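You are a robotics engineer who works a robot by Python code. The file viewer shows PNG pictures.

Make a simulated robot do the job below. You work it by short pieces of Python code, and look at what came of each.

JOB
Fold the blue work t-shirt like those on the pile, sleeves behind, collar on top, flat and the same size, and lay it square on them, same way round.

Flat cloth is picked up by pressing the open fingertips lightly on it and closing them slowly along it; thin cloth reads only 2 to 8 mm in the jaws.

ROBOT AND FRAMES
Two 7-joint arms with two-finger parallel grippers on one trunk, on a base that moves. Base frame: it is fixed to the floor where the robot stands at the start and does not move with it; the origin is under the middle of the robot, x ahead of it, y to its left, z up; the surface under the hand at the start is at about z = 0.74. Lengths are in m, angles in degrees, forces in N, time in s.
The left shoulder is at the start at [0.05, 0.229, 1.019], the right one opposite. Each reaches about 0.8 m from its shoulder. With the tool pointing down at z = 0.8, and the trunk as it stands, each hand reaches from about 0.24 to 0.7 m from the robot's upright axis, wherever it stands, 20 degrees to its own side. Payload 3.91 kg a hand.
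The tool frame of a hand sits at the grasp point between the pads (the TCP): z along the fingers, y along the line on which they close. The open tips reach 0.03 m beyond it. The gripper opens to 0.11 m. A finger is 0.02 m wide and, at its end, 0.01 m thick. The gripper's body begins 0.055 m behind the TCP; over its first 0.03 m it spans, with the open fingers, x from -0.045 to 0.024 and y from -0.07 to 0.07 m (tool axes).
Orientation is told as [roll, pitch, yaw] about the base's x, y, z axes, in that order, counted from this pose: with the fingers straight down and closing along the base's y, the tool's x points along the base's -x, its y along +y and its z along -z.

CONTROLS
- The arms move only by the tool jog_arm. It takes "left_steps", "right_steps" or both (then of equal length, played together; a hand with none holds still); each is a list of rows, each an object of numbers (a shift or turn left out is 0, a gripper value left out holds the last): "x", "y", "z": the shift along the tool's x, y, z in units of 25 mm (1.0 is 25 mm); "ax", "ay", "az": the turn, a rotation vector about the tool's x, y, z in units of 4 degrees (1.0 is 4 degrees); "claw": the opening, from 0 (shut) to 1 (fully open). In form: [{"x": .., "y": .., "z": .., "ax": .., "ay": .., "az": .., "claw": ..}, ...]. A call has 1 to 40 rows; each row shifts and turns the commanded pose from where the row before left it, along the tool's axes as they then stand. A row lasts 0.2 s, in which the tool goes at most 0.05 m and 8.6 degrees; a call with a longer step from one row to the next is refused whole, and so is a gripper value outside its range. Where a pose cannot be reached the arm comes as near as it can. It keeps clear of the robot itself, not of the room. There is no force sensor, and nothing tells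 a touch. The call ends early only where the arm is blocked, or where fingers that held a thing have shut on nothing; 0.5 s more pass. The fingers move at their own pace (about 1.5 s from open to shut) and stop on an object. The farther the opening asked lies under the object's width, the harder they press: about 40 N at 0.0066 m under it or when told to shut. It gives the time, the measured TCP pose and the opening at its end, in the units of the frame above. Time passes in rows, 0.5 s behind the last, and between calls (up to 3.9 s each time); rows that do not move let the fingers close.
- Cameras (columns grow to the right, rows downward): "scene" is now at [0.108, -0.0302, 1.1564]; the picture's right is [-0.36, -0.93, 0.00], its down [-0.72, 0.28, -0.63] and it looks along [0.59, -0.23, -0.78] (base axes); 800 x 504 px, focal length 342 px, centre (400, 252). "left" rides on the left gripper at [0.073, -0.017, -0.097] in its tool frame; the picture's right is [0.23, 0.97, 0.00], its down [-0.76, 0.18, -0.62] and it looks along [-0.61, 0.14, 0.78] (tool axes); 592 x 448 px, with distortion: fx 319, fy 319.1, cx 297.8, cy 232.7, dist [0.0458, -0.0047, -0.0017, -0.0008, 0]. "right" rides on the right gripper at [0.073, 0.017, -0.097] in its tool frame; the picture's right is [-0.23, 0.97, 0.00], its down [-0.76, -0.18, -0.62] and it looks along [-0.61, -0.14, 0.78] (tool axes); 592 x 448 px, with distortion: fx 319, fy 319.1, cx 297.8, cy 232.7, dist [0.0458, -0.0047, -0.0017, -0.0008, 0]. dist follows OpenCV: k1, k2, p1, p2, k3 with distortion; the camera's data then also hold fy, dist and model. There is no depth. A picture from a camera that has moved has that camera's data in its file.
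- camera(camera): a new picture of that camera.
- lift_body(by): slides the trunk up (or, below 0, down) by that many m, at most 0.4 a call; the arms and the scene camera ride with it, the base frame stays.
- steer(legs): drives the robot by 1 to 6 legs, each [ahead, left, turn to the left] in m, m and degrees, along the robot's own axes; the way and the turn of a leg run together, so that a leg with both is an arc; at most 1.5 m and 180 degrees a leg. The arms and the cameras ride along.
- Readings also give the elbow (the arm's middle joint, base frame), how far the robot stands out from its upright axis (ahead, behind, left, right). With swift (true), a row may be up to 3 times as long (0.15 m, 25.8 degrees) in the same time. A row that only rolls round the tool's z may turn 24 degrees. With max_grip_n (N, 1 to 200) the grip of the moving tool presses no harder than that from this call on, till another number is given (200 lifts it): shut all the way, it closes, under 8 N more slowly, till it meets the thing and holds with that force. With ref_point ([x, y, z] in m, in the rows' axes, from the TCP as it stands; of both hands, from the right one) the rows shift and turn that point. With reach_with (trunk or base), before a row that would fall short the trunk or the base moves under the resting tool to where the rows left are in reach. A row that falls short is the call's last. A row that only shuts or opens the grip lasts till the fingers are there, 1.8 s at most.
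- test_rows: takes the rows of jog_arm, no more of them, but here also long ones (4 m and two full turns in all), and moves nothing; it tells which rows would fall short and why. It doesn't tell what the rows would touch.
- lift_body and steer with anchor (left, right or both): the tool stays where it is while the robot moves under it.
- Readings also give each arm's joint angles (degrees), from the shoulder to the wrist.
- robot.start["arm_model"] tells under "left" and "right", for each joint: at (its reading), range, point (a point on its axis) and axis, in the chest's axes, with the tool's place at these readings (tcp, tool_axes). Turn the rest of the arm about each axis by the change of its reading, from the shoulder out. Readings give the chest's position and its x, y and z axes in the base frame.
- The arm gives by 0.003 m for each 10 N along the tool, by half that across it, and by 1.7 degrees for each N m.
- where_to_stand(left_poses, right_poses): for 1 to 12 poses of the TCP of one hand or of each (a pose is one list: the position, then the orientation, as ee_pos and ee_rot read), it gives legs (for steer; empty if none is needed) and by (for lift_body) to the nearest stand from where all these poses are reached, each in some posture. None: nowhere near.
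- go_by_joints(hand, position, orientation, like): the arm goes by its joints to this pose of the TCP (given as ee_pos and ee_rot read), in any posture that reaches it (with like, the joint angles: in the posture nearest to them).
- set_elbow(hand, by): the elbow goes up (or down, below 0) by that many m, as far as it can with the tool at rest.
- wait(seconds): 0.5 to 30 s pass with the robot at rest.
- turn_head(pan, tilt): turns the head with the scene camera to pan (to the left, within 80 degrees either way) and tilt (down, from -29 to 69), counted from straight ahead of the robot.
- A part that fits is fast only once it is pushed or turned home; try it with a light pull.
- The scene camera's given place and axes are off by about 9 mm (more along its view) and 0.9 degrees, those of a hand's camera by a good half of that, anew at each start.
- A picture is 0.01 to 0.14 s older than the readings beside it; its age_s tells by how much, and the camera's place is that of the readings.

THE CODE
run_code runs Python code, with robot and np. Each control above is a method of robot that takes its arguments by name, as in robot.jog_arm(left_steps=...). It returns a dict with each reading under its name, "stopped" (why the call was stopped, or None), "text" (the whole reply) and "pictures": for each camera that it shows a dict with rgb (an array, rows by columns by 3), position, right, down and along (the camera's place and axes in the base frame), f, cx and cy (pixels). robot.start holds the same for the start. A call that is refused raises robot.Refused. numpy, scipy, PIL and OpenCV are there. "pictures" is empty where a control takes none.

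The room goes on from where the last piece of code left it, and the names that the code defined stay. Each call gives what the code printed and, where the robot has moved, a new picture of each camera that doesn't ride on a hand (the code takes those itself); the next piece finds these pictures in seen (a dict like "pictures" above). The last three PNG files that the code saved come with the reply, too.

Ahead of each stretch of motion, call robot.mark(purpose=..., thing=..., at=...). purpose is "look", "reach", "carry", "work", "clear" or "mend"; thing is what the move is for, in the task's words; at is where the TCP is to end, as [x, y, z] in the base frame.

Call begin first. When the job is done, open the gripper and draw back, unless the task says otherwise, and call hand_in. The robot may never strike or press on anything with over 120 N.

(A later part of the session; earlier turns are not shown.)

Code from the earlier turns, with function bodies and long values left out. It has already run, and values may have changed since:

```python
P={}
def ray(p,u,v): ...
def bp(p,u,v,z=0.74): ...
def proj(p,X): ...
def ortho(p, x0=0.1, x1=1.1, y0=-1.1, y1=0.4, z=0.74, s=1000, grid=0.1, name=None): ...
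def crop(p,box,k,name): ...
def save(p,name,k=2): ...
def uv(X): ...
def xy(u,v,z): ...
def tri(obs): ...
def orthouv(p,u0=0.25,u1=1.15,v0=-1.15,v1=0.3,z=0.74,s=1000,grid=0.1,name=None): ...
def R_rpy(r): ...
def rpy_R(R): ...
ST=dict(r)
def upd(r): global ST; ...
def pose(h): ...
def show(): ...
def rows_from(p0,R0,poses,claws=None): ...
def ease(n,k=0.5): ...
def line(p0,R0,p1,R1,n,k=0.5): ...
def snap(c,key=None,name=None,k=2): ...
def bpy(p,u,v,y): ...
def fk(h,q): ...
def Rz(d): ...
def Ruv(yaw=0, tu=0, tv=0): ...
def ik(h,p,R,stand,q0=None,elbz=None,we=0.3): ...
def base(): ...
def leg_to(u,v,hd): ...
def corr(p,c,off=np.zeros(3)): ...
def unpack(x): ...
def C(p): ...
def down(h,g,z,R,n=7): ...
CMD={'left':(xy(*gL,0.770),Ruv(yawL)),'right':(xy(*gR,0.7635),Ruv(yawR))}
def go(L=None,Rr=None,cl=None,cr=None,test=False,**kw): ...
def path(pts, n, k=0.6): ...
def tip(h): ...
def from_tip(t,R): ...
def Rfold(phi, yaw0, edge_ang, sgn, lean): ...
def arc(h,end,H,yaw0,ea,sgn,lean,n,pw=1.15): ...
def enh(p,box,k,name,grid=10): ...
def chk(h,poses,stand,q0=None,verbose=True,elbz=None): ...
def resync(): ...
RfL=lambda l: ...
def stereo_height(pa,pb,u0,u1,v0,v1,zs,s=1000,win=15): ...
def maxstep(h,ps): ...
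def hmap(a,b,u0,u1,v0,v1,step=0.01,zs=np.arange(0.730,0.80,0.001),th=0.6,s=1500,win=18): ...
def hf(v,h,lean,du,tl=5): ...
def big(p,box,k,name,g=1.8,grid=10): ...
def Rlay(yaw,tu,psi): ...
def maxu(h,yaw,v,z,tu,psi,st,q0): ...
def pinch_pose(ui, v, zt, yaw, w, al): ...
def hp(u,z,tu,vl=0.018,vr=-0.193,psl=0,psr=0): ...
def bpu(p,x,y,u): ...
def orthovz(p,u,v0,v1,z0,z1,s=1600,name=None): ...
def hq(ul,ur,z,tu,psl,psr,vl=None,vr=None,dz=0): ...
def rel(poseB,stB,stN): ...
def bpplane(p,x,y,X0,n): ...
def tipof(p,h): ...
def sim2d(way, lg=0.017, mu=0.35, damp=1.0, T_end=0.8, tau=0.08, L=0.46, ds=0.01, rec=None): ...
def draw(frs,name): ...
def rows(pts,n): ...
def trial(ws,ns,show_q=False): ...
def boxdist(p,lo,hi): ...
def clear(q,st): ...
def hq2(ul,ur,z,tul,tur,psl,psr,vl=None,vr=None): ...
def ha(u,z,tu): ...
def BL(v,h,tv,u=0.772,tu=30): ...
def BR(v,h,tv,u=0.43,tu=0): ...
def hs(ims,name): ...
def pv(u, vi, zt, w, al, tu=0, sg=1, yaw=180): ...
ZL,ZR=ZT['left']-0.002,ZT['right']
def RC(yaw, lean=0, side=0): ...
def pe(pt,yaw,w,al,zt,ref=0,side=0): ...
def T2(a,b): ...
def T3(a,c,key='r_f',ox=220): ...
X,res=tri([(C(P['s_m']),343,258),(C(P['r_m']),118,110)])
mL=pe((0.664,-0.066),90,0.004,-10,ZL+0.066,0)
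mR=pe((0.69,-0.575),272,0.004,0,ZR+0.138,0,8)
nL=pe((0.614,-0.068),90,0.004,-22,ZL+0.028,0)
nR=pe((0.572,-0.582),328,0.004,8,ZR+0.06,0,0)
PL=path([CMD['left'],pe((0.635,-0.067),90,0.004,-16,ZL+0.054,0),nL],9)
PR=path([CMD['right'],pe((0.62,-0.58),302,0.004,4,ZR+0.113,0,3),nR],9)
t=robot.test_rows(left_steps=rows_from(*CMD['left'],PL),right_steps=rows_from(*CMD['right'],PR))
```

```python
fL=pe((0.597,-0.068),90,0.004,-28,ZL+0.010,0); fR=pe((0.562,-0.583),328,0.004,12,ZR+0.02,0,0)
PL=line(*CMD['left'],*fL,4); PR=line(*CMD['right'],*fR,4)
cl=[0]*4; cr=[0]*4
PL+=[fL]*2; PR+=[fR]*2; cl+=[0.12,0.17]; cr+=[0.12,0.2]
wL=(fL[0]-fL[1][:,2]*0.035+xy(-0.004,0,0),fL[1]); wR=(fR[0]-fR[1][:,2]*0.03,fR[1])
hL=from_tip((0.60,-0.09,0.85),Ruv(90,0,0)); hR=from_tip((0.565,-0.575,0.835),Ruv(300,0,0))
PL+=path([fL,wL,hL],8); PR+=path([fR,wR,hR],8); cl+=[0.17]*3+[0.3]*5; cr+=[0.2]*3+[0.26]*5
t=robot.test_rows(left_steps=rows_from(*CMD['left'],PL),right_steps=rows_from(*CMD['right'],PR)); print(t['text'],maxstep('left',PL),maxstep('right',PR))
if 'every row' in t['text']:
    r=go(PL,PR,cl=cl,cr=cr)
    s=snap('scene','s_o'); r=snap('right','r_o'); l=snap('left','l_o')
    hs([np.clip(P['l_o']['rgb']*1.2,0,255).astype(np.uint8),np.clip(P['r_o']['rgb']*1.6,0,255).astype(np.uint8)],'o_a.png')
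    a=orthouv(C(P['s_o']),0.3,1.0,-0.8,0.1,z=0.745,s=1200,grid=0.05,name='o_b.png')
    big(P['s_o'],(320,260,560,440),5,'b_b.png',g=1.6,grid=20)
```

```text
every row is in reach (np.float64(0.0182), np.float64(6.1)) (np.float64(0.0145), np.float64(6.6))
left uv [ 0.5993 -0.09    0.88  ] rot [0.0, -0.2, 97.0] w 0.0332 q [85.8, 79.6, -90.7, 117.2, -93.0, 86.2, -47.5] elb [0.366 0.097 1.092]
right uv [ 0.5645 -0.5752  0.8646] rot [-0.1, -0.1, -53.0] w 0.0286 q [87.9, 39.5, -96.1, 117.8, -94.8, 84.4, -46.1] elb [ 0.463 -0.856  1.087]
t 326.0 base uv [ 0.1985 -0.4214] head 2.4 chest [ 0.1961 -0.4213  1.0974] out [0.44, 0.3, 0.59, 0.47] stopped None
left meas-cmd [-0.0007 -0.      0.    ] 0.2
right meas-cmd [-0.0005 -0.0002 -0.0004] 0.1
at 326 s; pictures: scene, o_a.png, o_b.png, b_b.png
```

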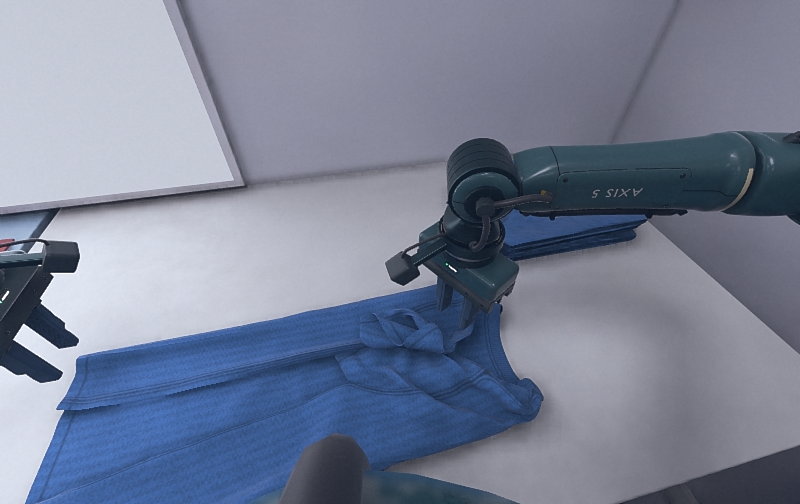

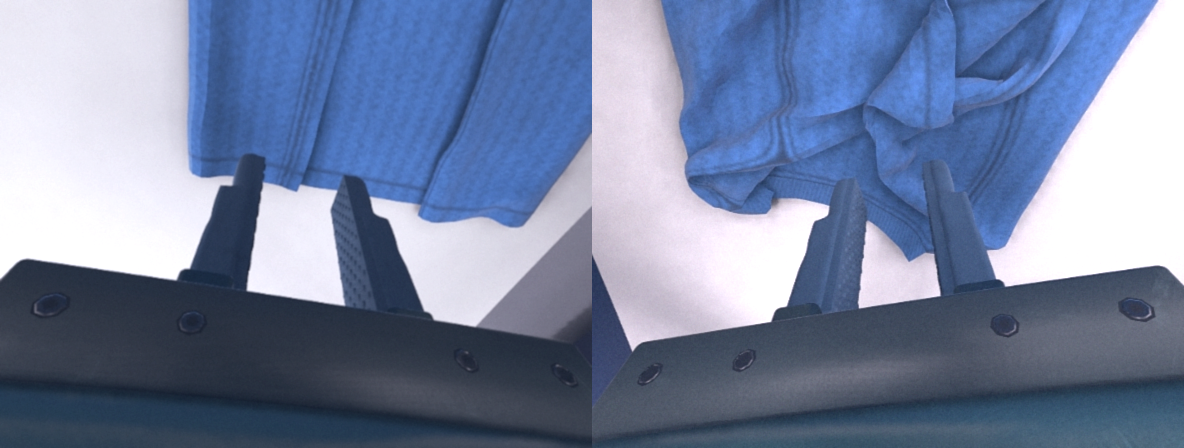

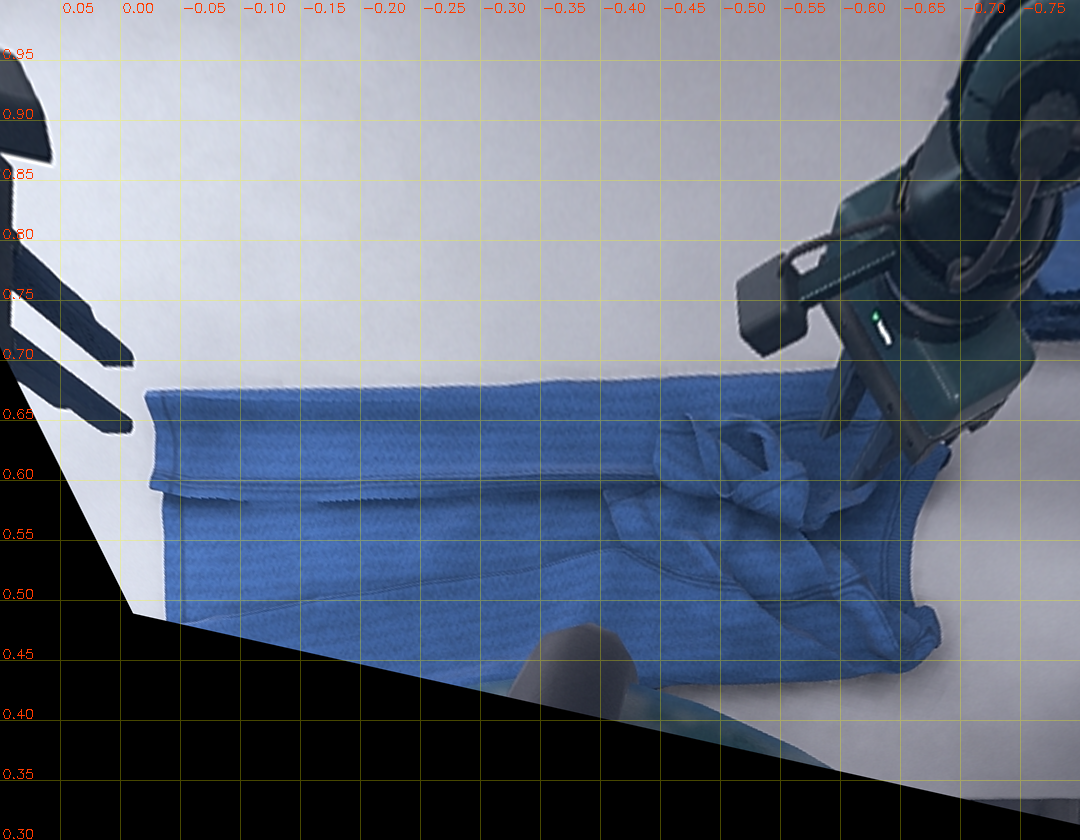

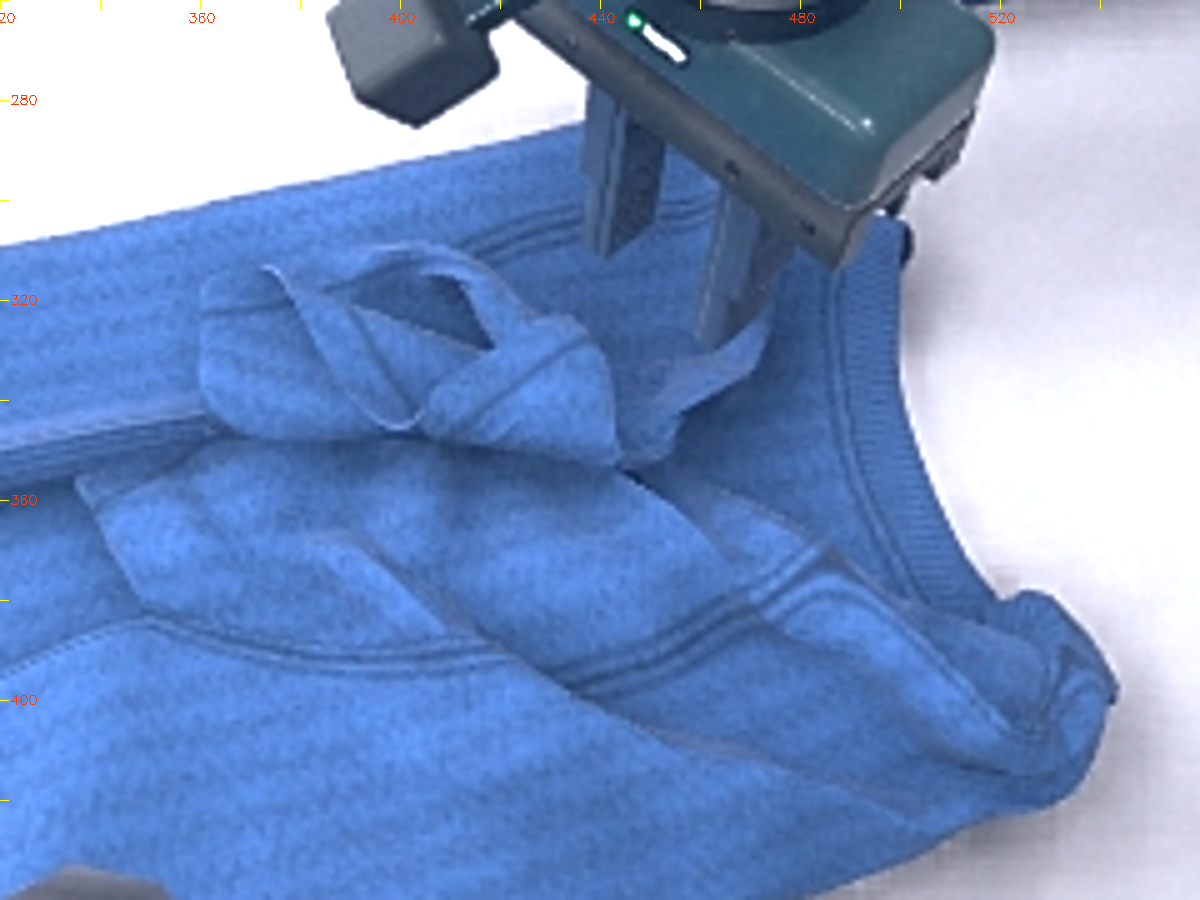

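```python
big(P['r_o'],(240,0,500,220),5,'b_a.png',g=2.0,grid=20)
cs=C(P['s_o']); cr_=C(P['r_o'])
for nm,a,b in [('tip',(436,325),(363,125)),('band',(404,344),(353,5)),('root',(443,353),(274,105)),('inner',(419,329),(364,80))]:
    X,res=tri([(cs,*a),(cr_,*b)]); print(nm,uv(X).round(3),np.round(res,1).tolist())
```

```text
tip [ 0.603 -0.566  0.755] [[-0.8, 0.4], [-0.5, 2.4]]
band [ 0.57  -0.507  0.776] [[0.7, 0.1], [1.4, -2.4]]
root [ 0.544 -0.56   0.777] [[1.1, -0.5], [0.4, -3.5]]
inner [ 0.586 -0.534  0.783] [[0.6, -0.1], [0.8, -1.8]]
at 326 s; pictures: b_a.png
```

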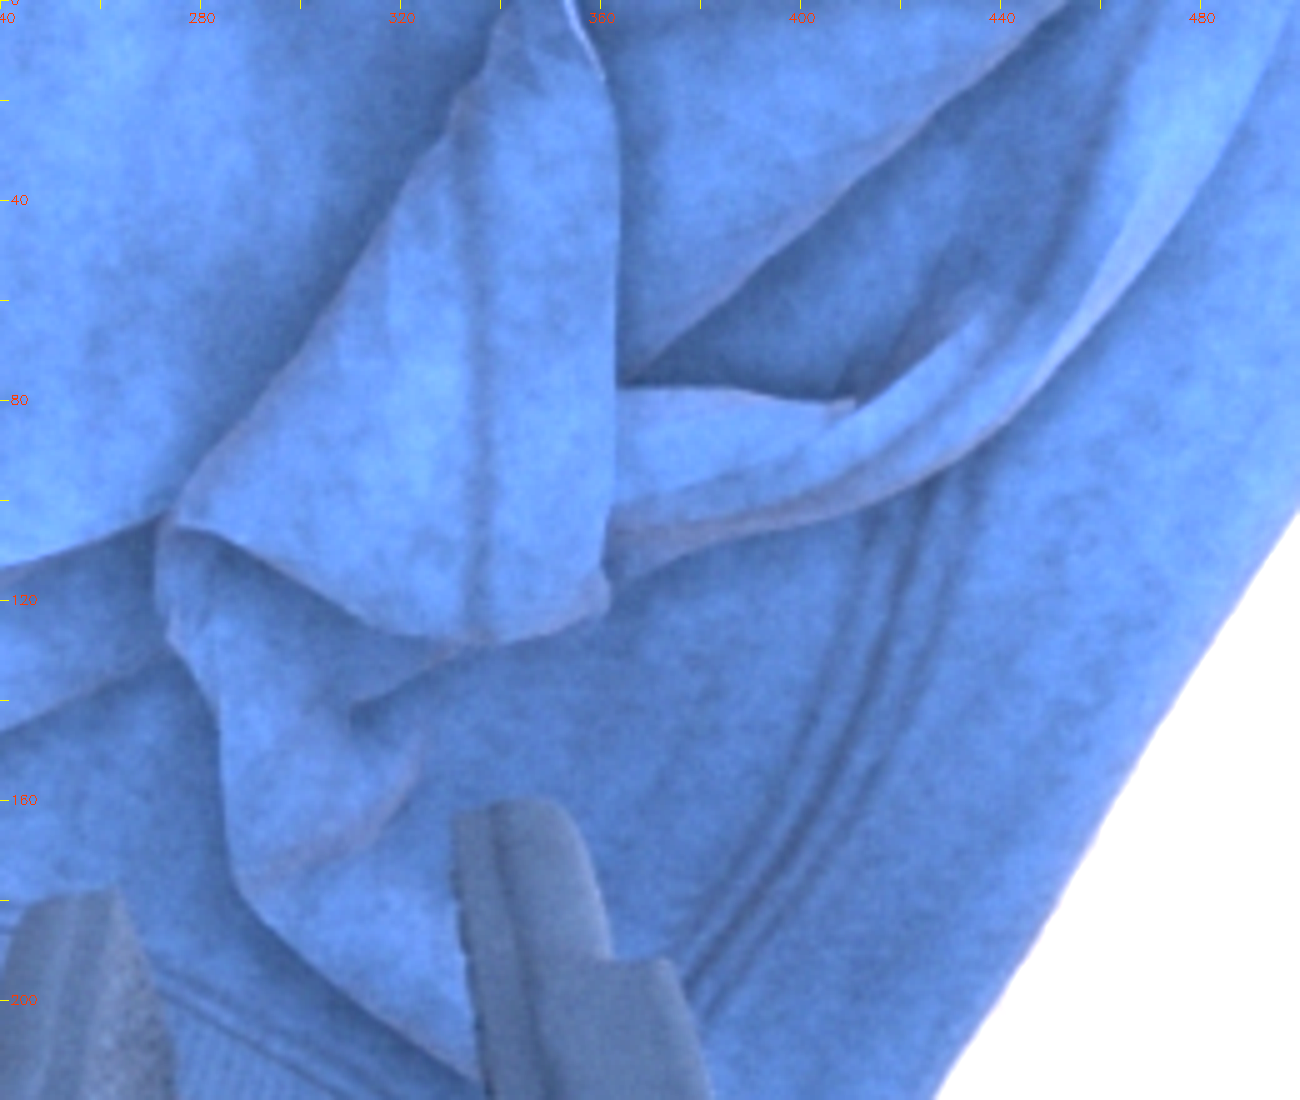

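```python
hL=from_tip((0.65,-0.31,0.86),Ruv(180,0,0)); hR=pe((0.588,-0.550),282,0.03,0,0.808,0)
PL=path([CMD['left'],hL],14); PR=[CMD['right']]*8+line(*CMD['right'],*hR,6)
t=robot.test_rows(left_steps=rows_from(*CMD['left'],PL),right_steps=rows_from(*CMD['right'],PR)); print(t['text'],maxstep('left',PL),maxstep('right',PR))
robot.mark(purpose='reach',thing='cuff tip of the far sleeve',at=list(map(float,hR[0])))
if 'every row' in t['text']:
    PR=path([CMD['right'],hR],14)
    r=go(PL,PR,cl=0.36,cr=0.03/0.11)
    s=snap('scene','s_p'); r=snap('right','r_p'); l=snap('left','l_p')
    big(P['l_p'],(340,0,592,260),4,'b_b.png',g=1.7,grid=20)
    big(P['r_p'],(200,0,460,240),4,'b_a.png',g=2.0,grid=20)
```

```text
every row is in reach (np.float64(0.0215), np.float64(8.6)) (np.float64(0.009), np.float64(3.8))
left uv [ 0.6494 -0.3102  0.8902] rot [-0.1, 0.1, -173.1] w 0.0392 q [85.8, 40.1, -88.1, 105.7, -93.4, 90.2, 70.3] elb [ 0.53  -0.035  1.081]
right uv [ 0.5878 -0.5505  0.8378] rot [0.0, -0.1, -70.9] w 0.0286 q [85.3, 33.1, -97.8, 110.3, -97.3, 81.8, -28.9] elb [ 0.483 -0.828  1.074]
t 329.3 base uv [ 0.1986 -0.4213] head 2.4 chest [ 0.1964 -0.4213  1.0983] out [0.54, 0.3, 0.47, 0.44] stopped None
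left meas-cmd [-0.0006 -0.0002  0.0002] 0.2
right meas-cmd [-0.0002 -0.0005 -0.0002] 0.1
at 329 s; pictures: scene, b_b.png, b_a.png
```

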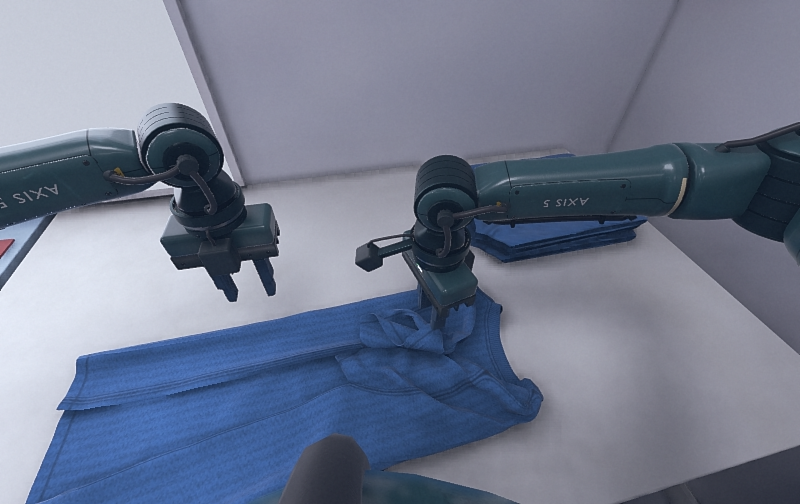

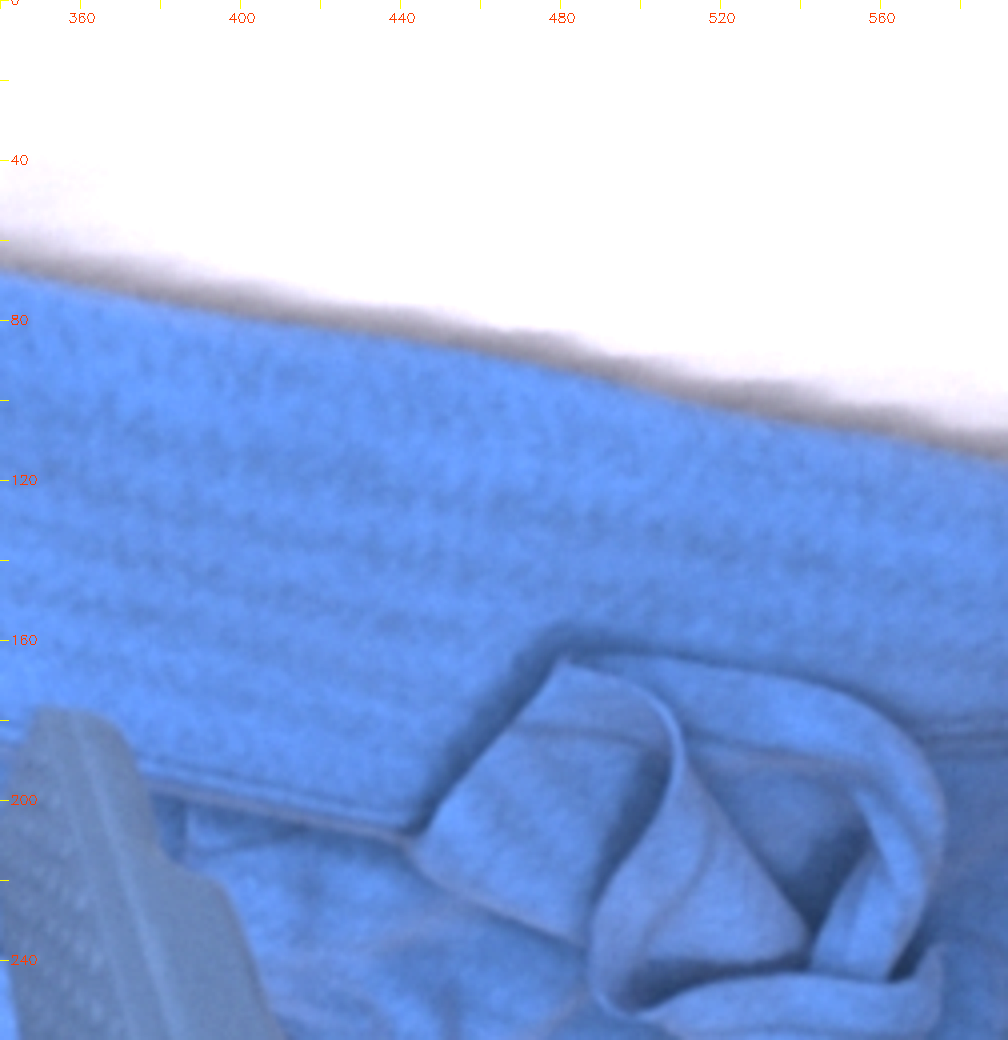

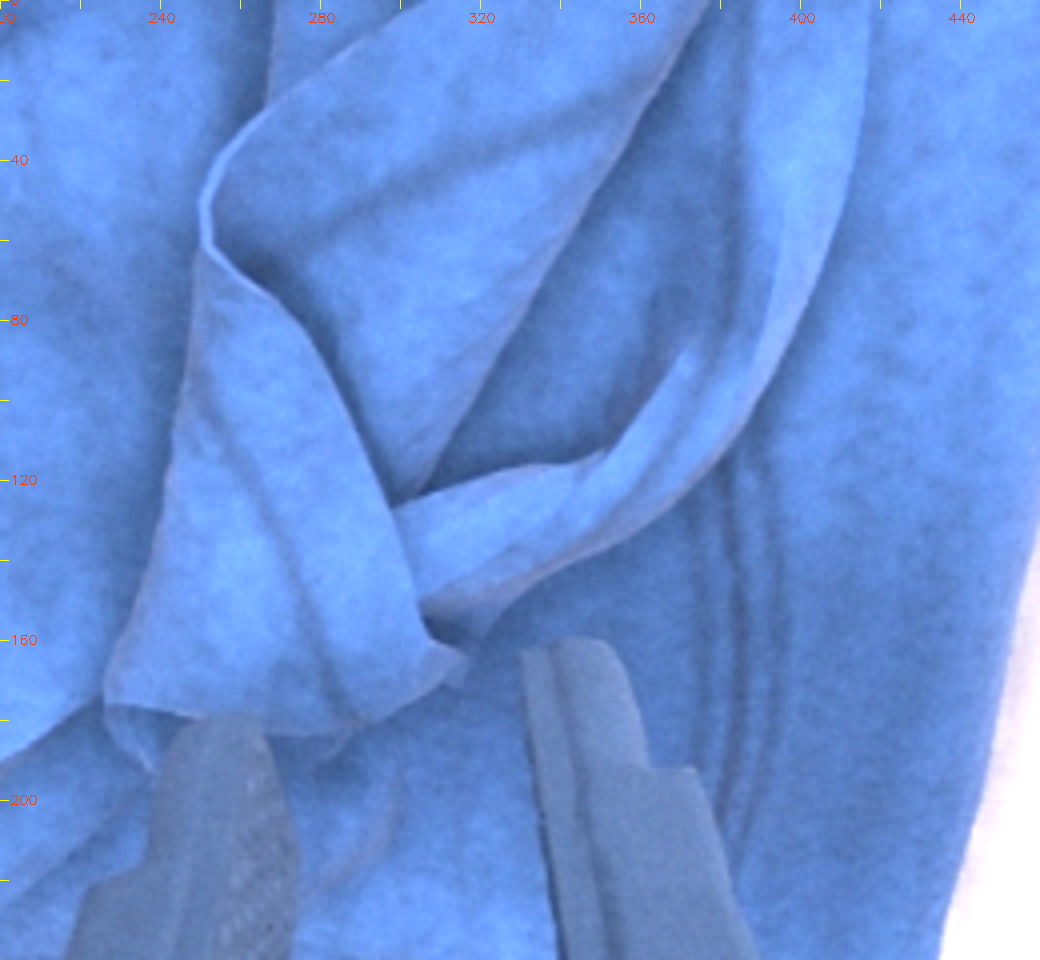

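```python
cl_=C(P['l_p']); cr_=C(P['r_p']); cs=C(P['s_o']); co=C(P['r_o'])
for nm,obs in [('tip',[(cl_,575,236),(cr_,316,165)]),('tip3',[(co,361,120),(cr_,316,165)]),('tipS',[(cs,433,324),(cr_,316,165),(cl_,575,236)]),
               ('band',[(cl_,495,251),(cr_,252,62)]),('bandS',[(cs,403,345),(cl_,495,251),(cr_,252,62)]),
               ('root',[(co,275,104),(cr_,227,175)]),('rootS',[(cs,443,353),(co,275,104),(cr_,227,175)]),
               ('x',[(cl_,543,243),(cr_,297,127)]),('fold',[(co,411,80),(cr_,351,113)])]:
    X,res=tri(obs); print(nm,uv(X).round(3),np.round(res,1).tolist())
```

```text
tip [ 0.598 -0.563  0.764] [[-3.6, 0.7], [3.0, 2.7]]
tip3 [ 0.595 -0.557  0.773] [[0.1, 0.3], [-0.2, -0.2]]
tipS [ 0.598 -0.561  0.767] [[0.4, 0.3], [4.8, 1.0], [-3.2, 1.6]]
band [ 0.567 -0.509  0.765] [[-2.6, 1.3], [4.3, 2.9]]
bandS [ 0.57  -0.506  0.771] [[0.6, 1.1], [-0.7, 2.8], [8.1, -1.9]]
root [ 0.545 -0.563  0.771] [[0.1, 0.2], [-0.1, -0.1]]
rootS [ 0.545 -0.56   0.774] [[1.2, -0.5], [1.3, -2.0], [-1.2, -1.2]]
x [ 0.587 -0.539  0.768] [[-2.9, 0.9], [3.2, 2.5]]
fold [ 0.613 -0.53   0.772] [[-0.0, -0.0], [0.0, 0.1]]
at 329 s; pictures: none, as the robot has not moved
```

```python
g=pe((0.587,-0.552),284,0.034,0,0.7575,0)
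PR=line(*CMD['right'],*g,5)
r=go(Rr=PR,cr=0.034/0.11)
r=snap('right','r_q'); big(P['r_q'],(180,20,440,240),4,'b_a.png',g=2.0,grid=20)
```

```text
left uv [ 0.6495 -0.3107  0.8902] rot [-0.1, 0.1, -173.1] w 0.0392 q [85.8, 40.0, -88.1, 105.7, -93.4, 90.2, 70.3] elb [ 0.53  -0.035  1.081]
right uv [ 0.5872 -0.5524  0.7865] rot [-0.1, 0.0, -69.1] w 0.0335 q [80.2, 32.3, -101.1, 107.4, -103.0, 77.2, -31.3] elb [ 0.482 -0.825  1.048]
t 330.7 base uv [ 0.1986 -0.4213] head 2.4 chest [ 0.1965 -0.4213  1.0983] out [0.54, 0.3, 0.47, 0.44] stopped None
right meas-cmd [ 0.0002 -0.0004 -0.001 ] 0.1
at 331 s; pictures: scene, b_a.png
```

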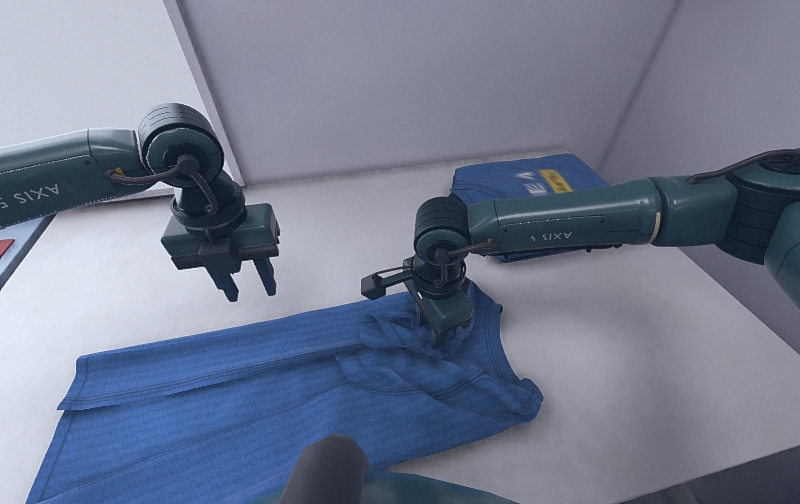

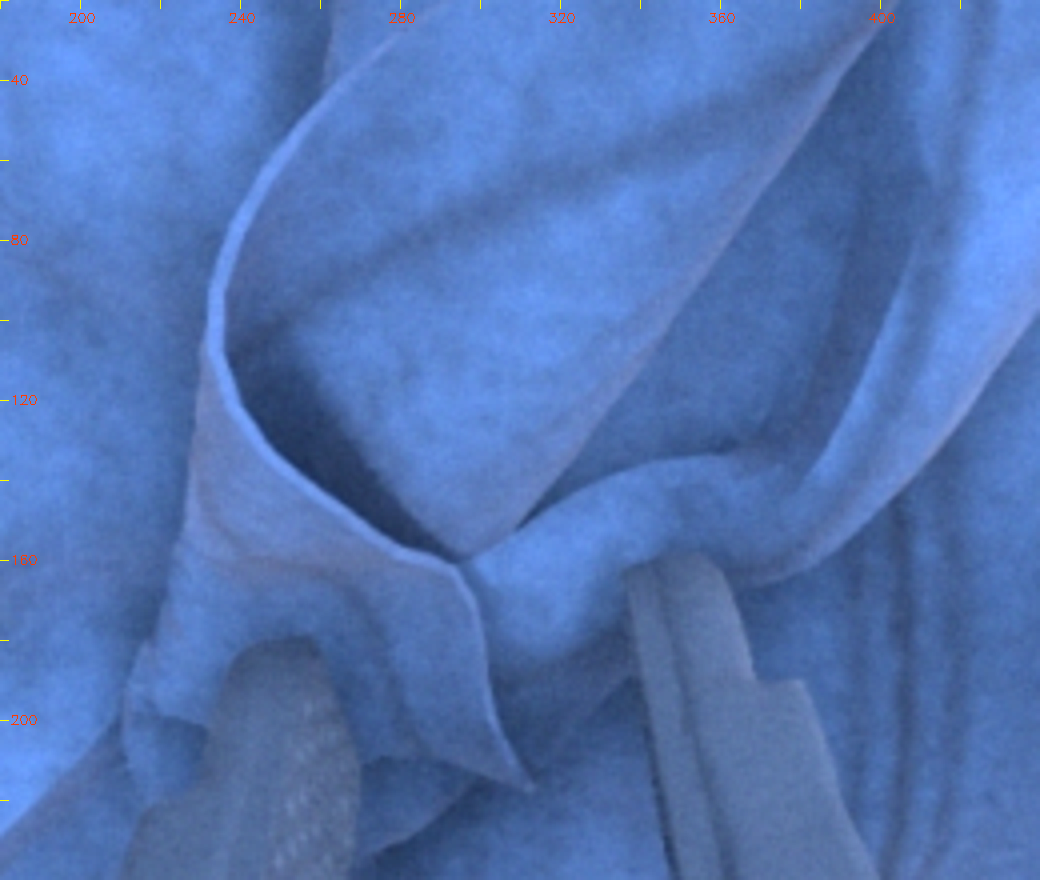

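```python
g2=pe((0.579,-0.554),284,0.004,0,0.7605,0)
PR=line(*CMD['right'],*g2,5)+[g2]*2
cr=[0.028/0.11,0.021/0.11,0.014/0.11,0.007/0.11,0,0,0]
up=pe((0.553,-0.553),290,0.004,5,0.80,0)
PR+=path([g2,pe((0.572,-0.554),286,0.004,2,0.785,0),up],5); cr+=[0]*5
robot.mark(purpose='work',thing='far sleeve of the blue t-shirt, cuff laid flat',at=list(map(float,pe((0.49,-0.55),305,0.004,20,0.76,0)[0])))
r=go(Rr=PR,cr=cr)
r=snap('right','r_q','r_b.png',2); s=snap('scene','s_q'); l=snap('left','l_q')
big(P['s_q'],(320,260,560,440),5,'b_b.png',g=1.6,grid=20)
```

```text
left uv [ 0.6495 -0.3106  0.8901] rot [-0.1, 0.1, -173.1] w 0.0392 q [85.8, 40.0, -88.1, 105.7, -93.4, 90.2, 70.3] elb [ 0.53  -0.035  1.081]
right uv [ 0.5511 -0.5542  0.83  ] rot [5.1, -0.1, -63.0] w 0.0043 q [84.0, 37.7, -99.5, 121.9, -105.7, 79.0, -28.6] elb [ 0.467 -0.848  1.068]
t 333.7 base uv [ 0.1986 -0.4213] head 2.4 chest [ 0.1965 -0.4213  1.0983] out [0.54, 0.3, 0.47, 0.47] stopped None
right meas-cmd [ 0.0005 -0.0003 -0.0008] 0.1
at 335 s; pictures: scene, r_b.png, b_b.png
```

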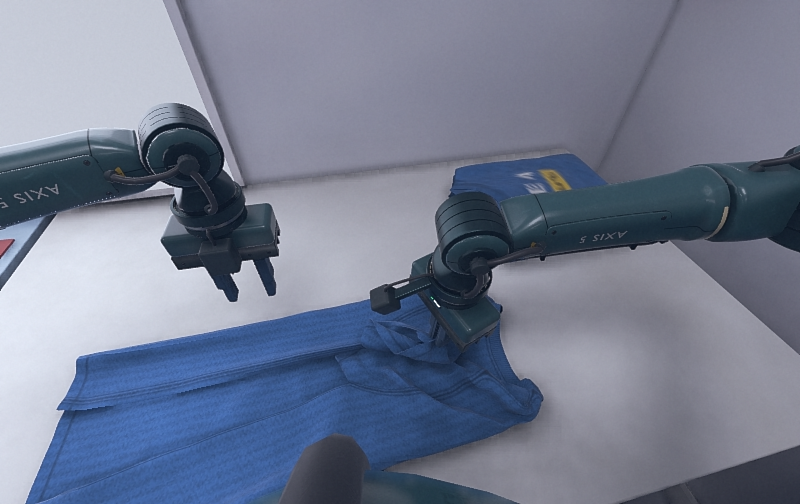

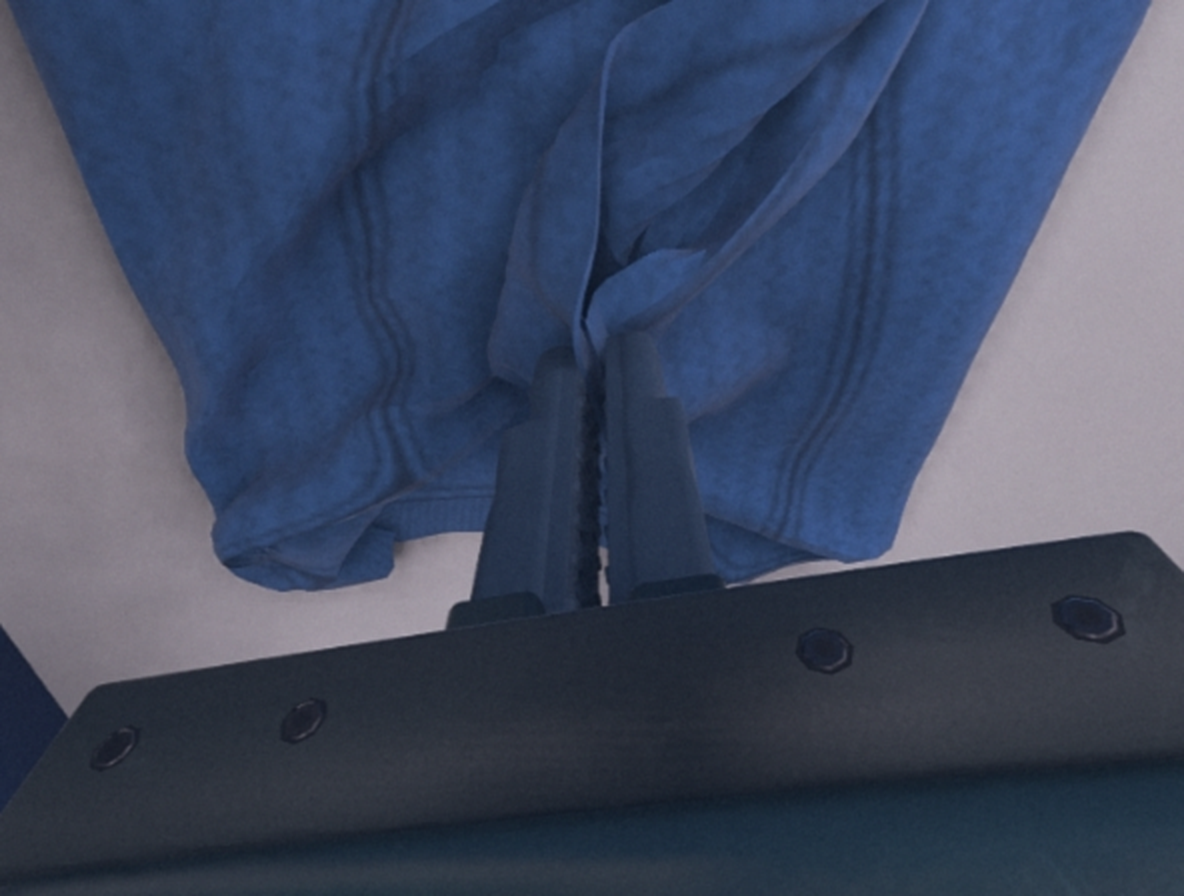

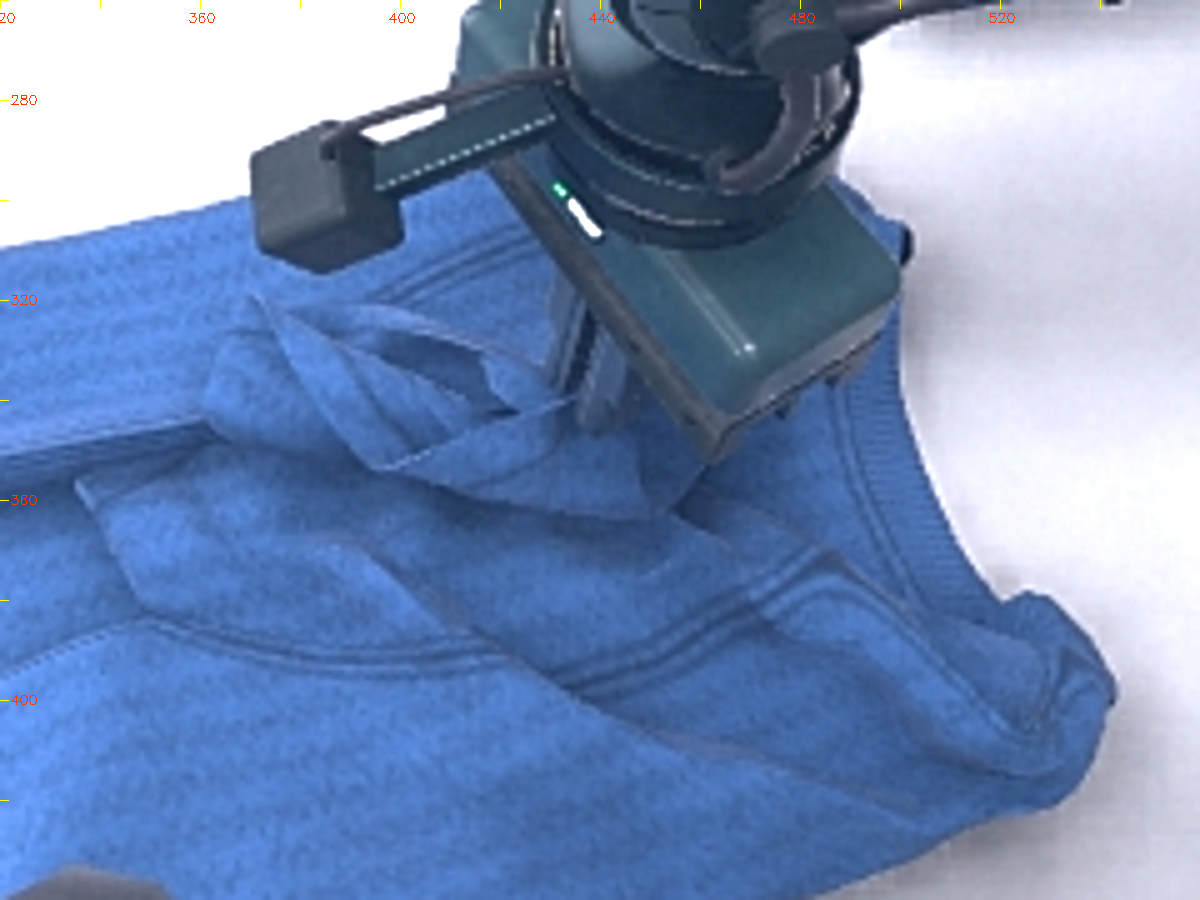

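```python
end=pe((0.489,-0.552),300,0.004,6,0.768,0)
PR=path([CMD['right'],pe((0.532,-0.542),294,0.004,5,0.842,0),pe((0.503,-0.546),298,0.004,6,0.815,0),end],10)
t=robot.test_rows(right_steps=rows_from(*CMD['right'],PR)); print(t['text'],maxstep('right',PR))
st=(*base(),1.098); q=np.array(ST['right_joint angles'],float)
for pz in PR[::3]:
    q,e,ea,el=ik('right',*pz,st,q0=q); print('  R',q.round(0),round(e,4),el.round(3),clear(q,st))
if 'every row' in t['text']:
    r=go(Rr=PR)
    r=snap('right','r_q','r_b.png',2); s=snap('scene','s_q'); l=snap('left','l_q','l_b.png',2)
    big(P['s_q'],(320,260,560,440),5,'b_b.png',g=1.6,grid=20)
```

```text
every row is in reach (np.float64(0.0204), np.float64(1.8))
  R [  85.   38.  -99.  123. -104.   80.  -28.] 0.0 [ 0.471 -0.848  1.074] (np.float64(0.177), np.float64(0.263))
  R [  88.   37.  -96.  128. -100.   83.  -28.] 0.0 [ 0.473 -0.847  1.089] (np.float64(0.183), np.float64(0.267))
  R [  84.   40. -101.  134. -110.   80.  -27.] 0.0 [ 0.464 -0.856  1.067] (np.float64(0.172), np.float64(0.256))
  R [  80.   40. -105.  133. -117.   77.  -27.] 0.0 [ 0.458 -0.858  1.047] (np.float64(0.163), np.float64(0.249))
left uv [ 0.6495 -0.3107  0.8902] rot [-0.1, 0.1, -173.1] w 0.0392 q [85.8, 40.0, -88.1, 105.7, -93.4, 90.1, 70.3] elb [ 0.53  -0.035  1.081]
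right uv [ 0.4865 -0.5539  0.7984] rot [6.0, 0.0, -52.8] w 0.0043 q [79.7, 40.0, -105.5, 132.8, -116.5, 76.7, -28.0] elb [ 0.456 -0.858  1.049]
t 337.3 base uv [ 0.1986 -0.4213] head 2.4 chest [ 0.1964 -0.4213  1.0987] out [0.54, 0.3, 0.47, 0.48] stopped None
right meas-cmd [ 0.0002 -0.0004 -0.0005] 0.2
at 338 s; pictures: scene, r_b.png, l_b.png, b_b.png
```

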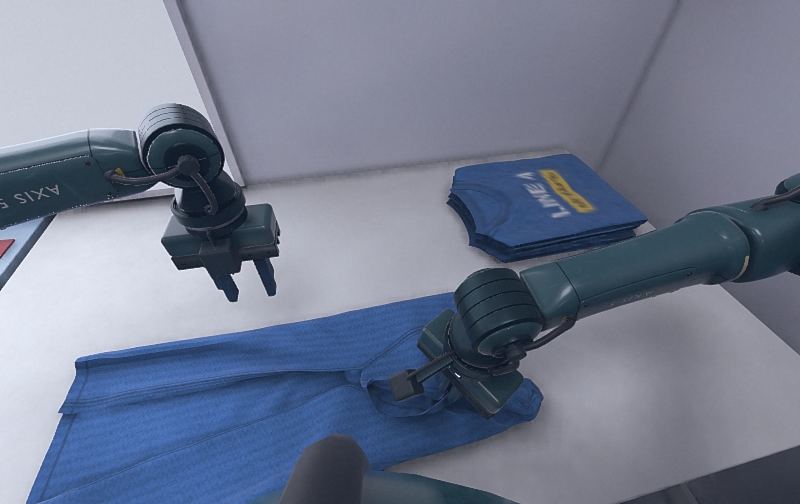

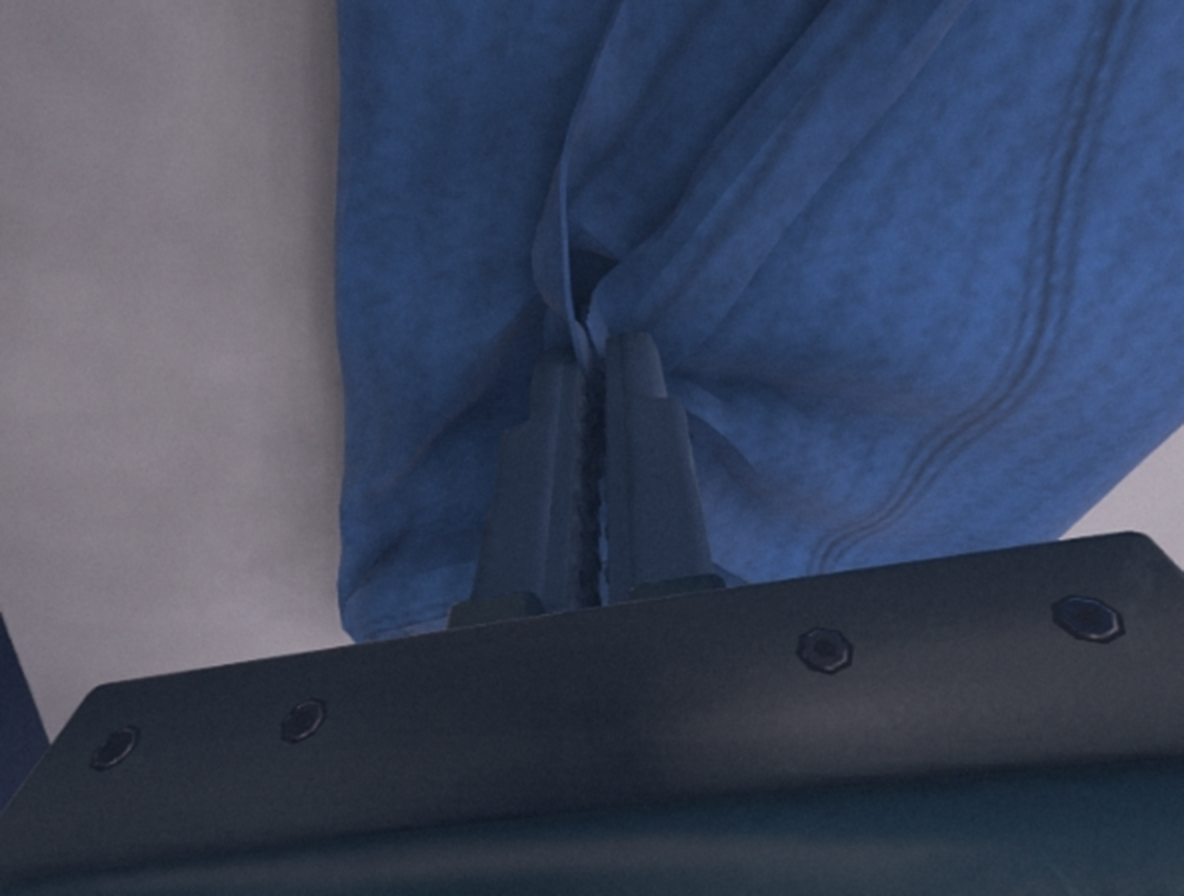

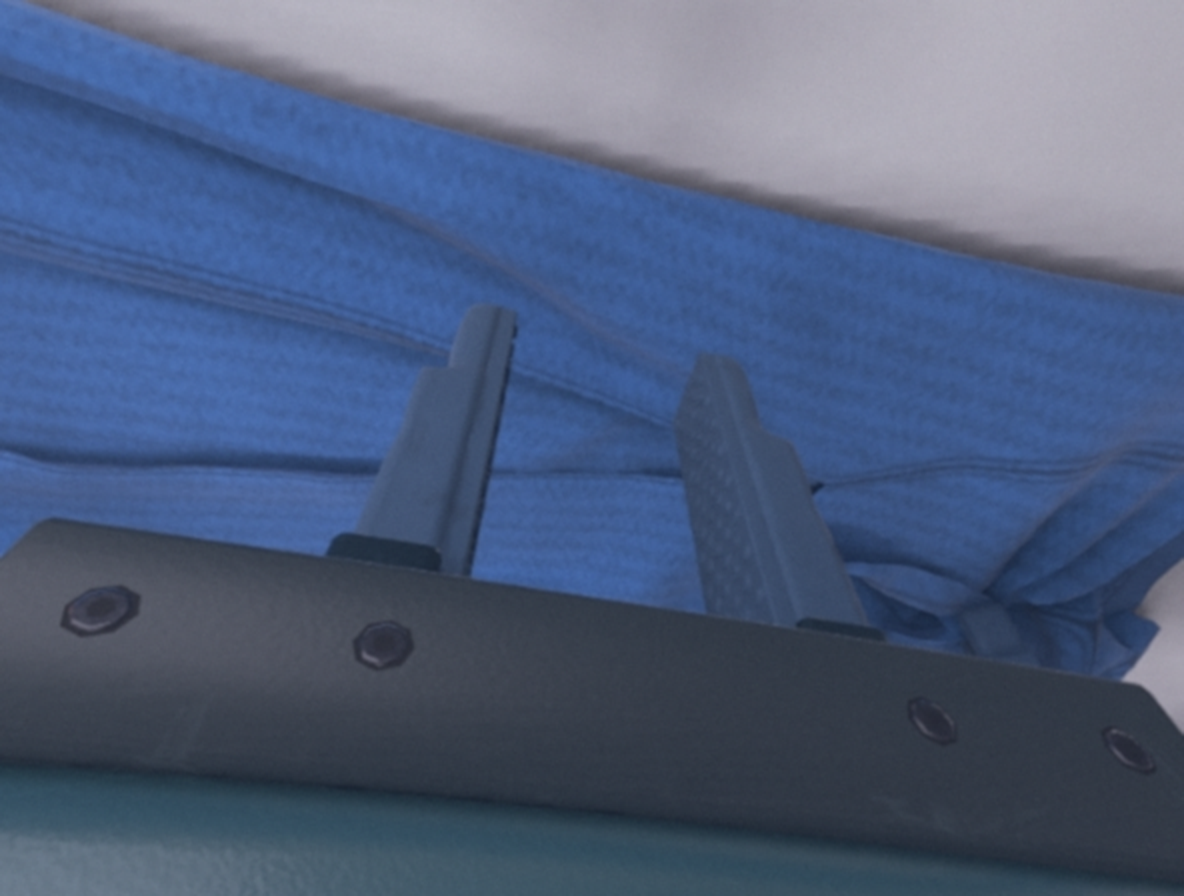

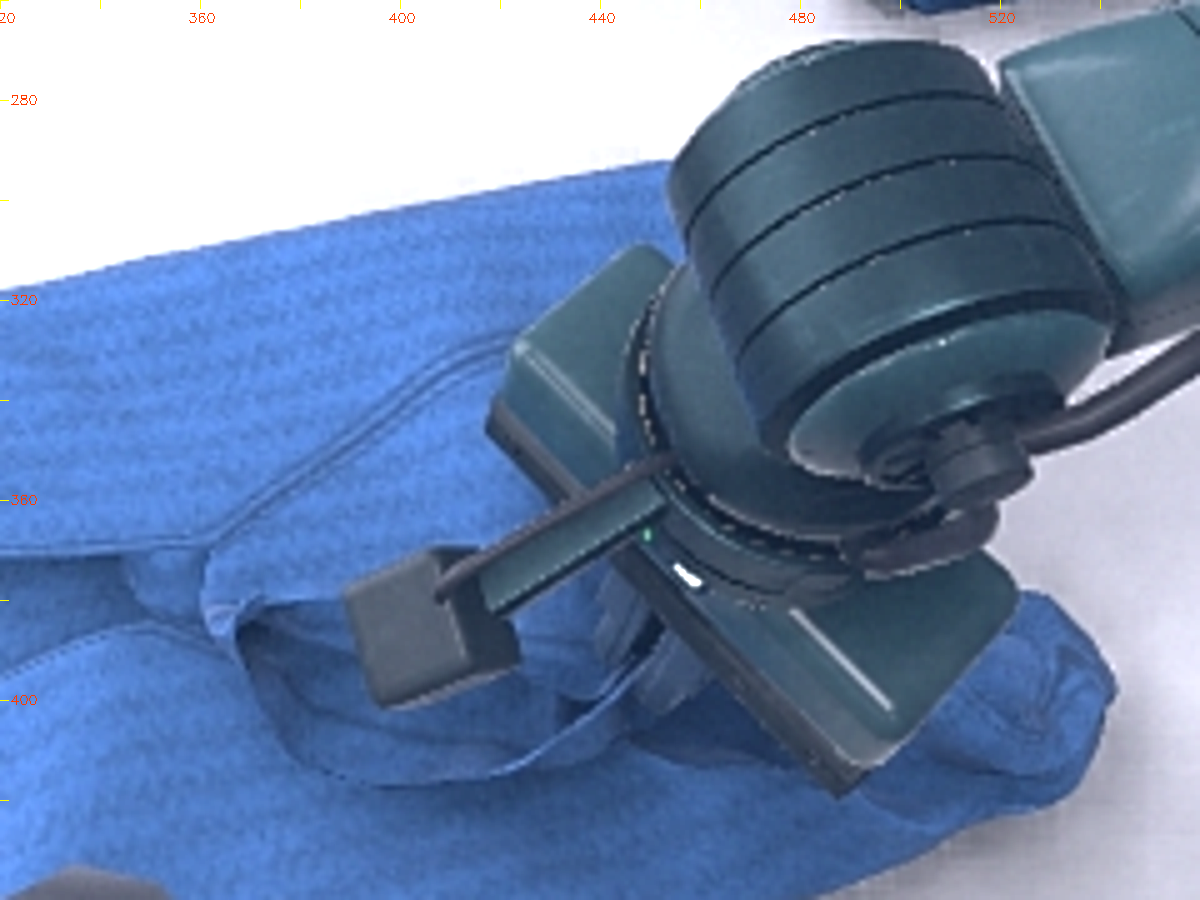

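```python
a=orthouv(C(P['s_q']),0.3,0.8,-0.8,0.1,z=0.745,s=1400,grid=0.05,name='o_b.png')
a=orthouv(C(P['l_q']),0.45,0.75,-0.65,-0.1,z=0.753,s=2000,grid=0.05,name='o_a.png')
```

```text
at 338 s; pictures: o_b.png, o_a.png
```

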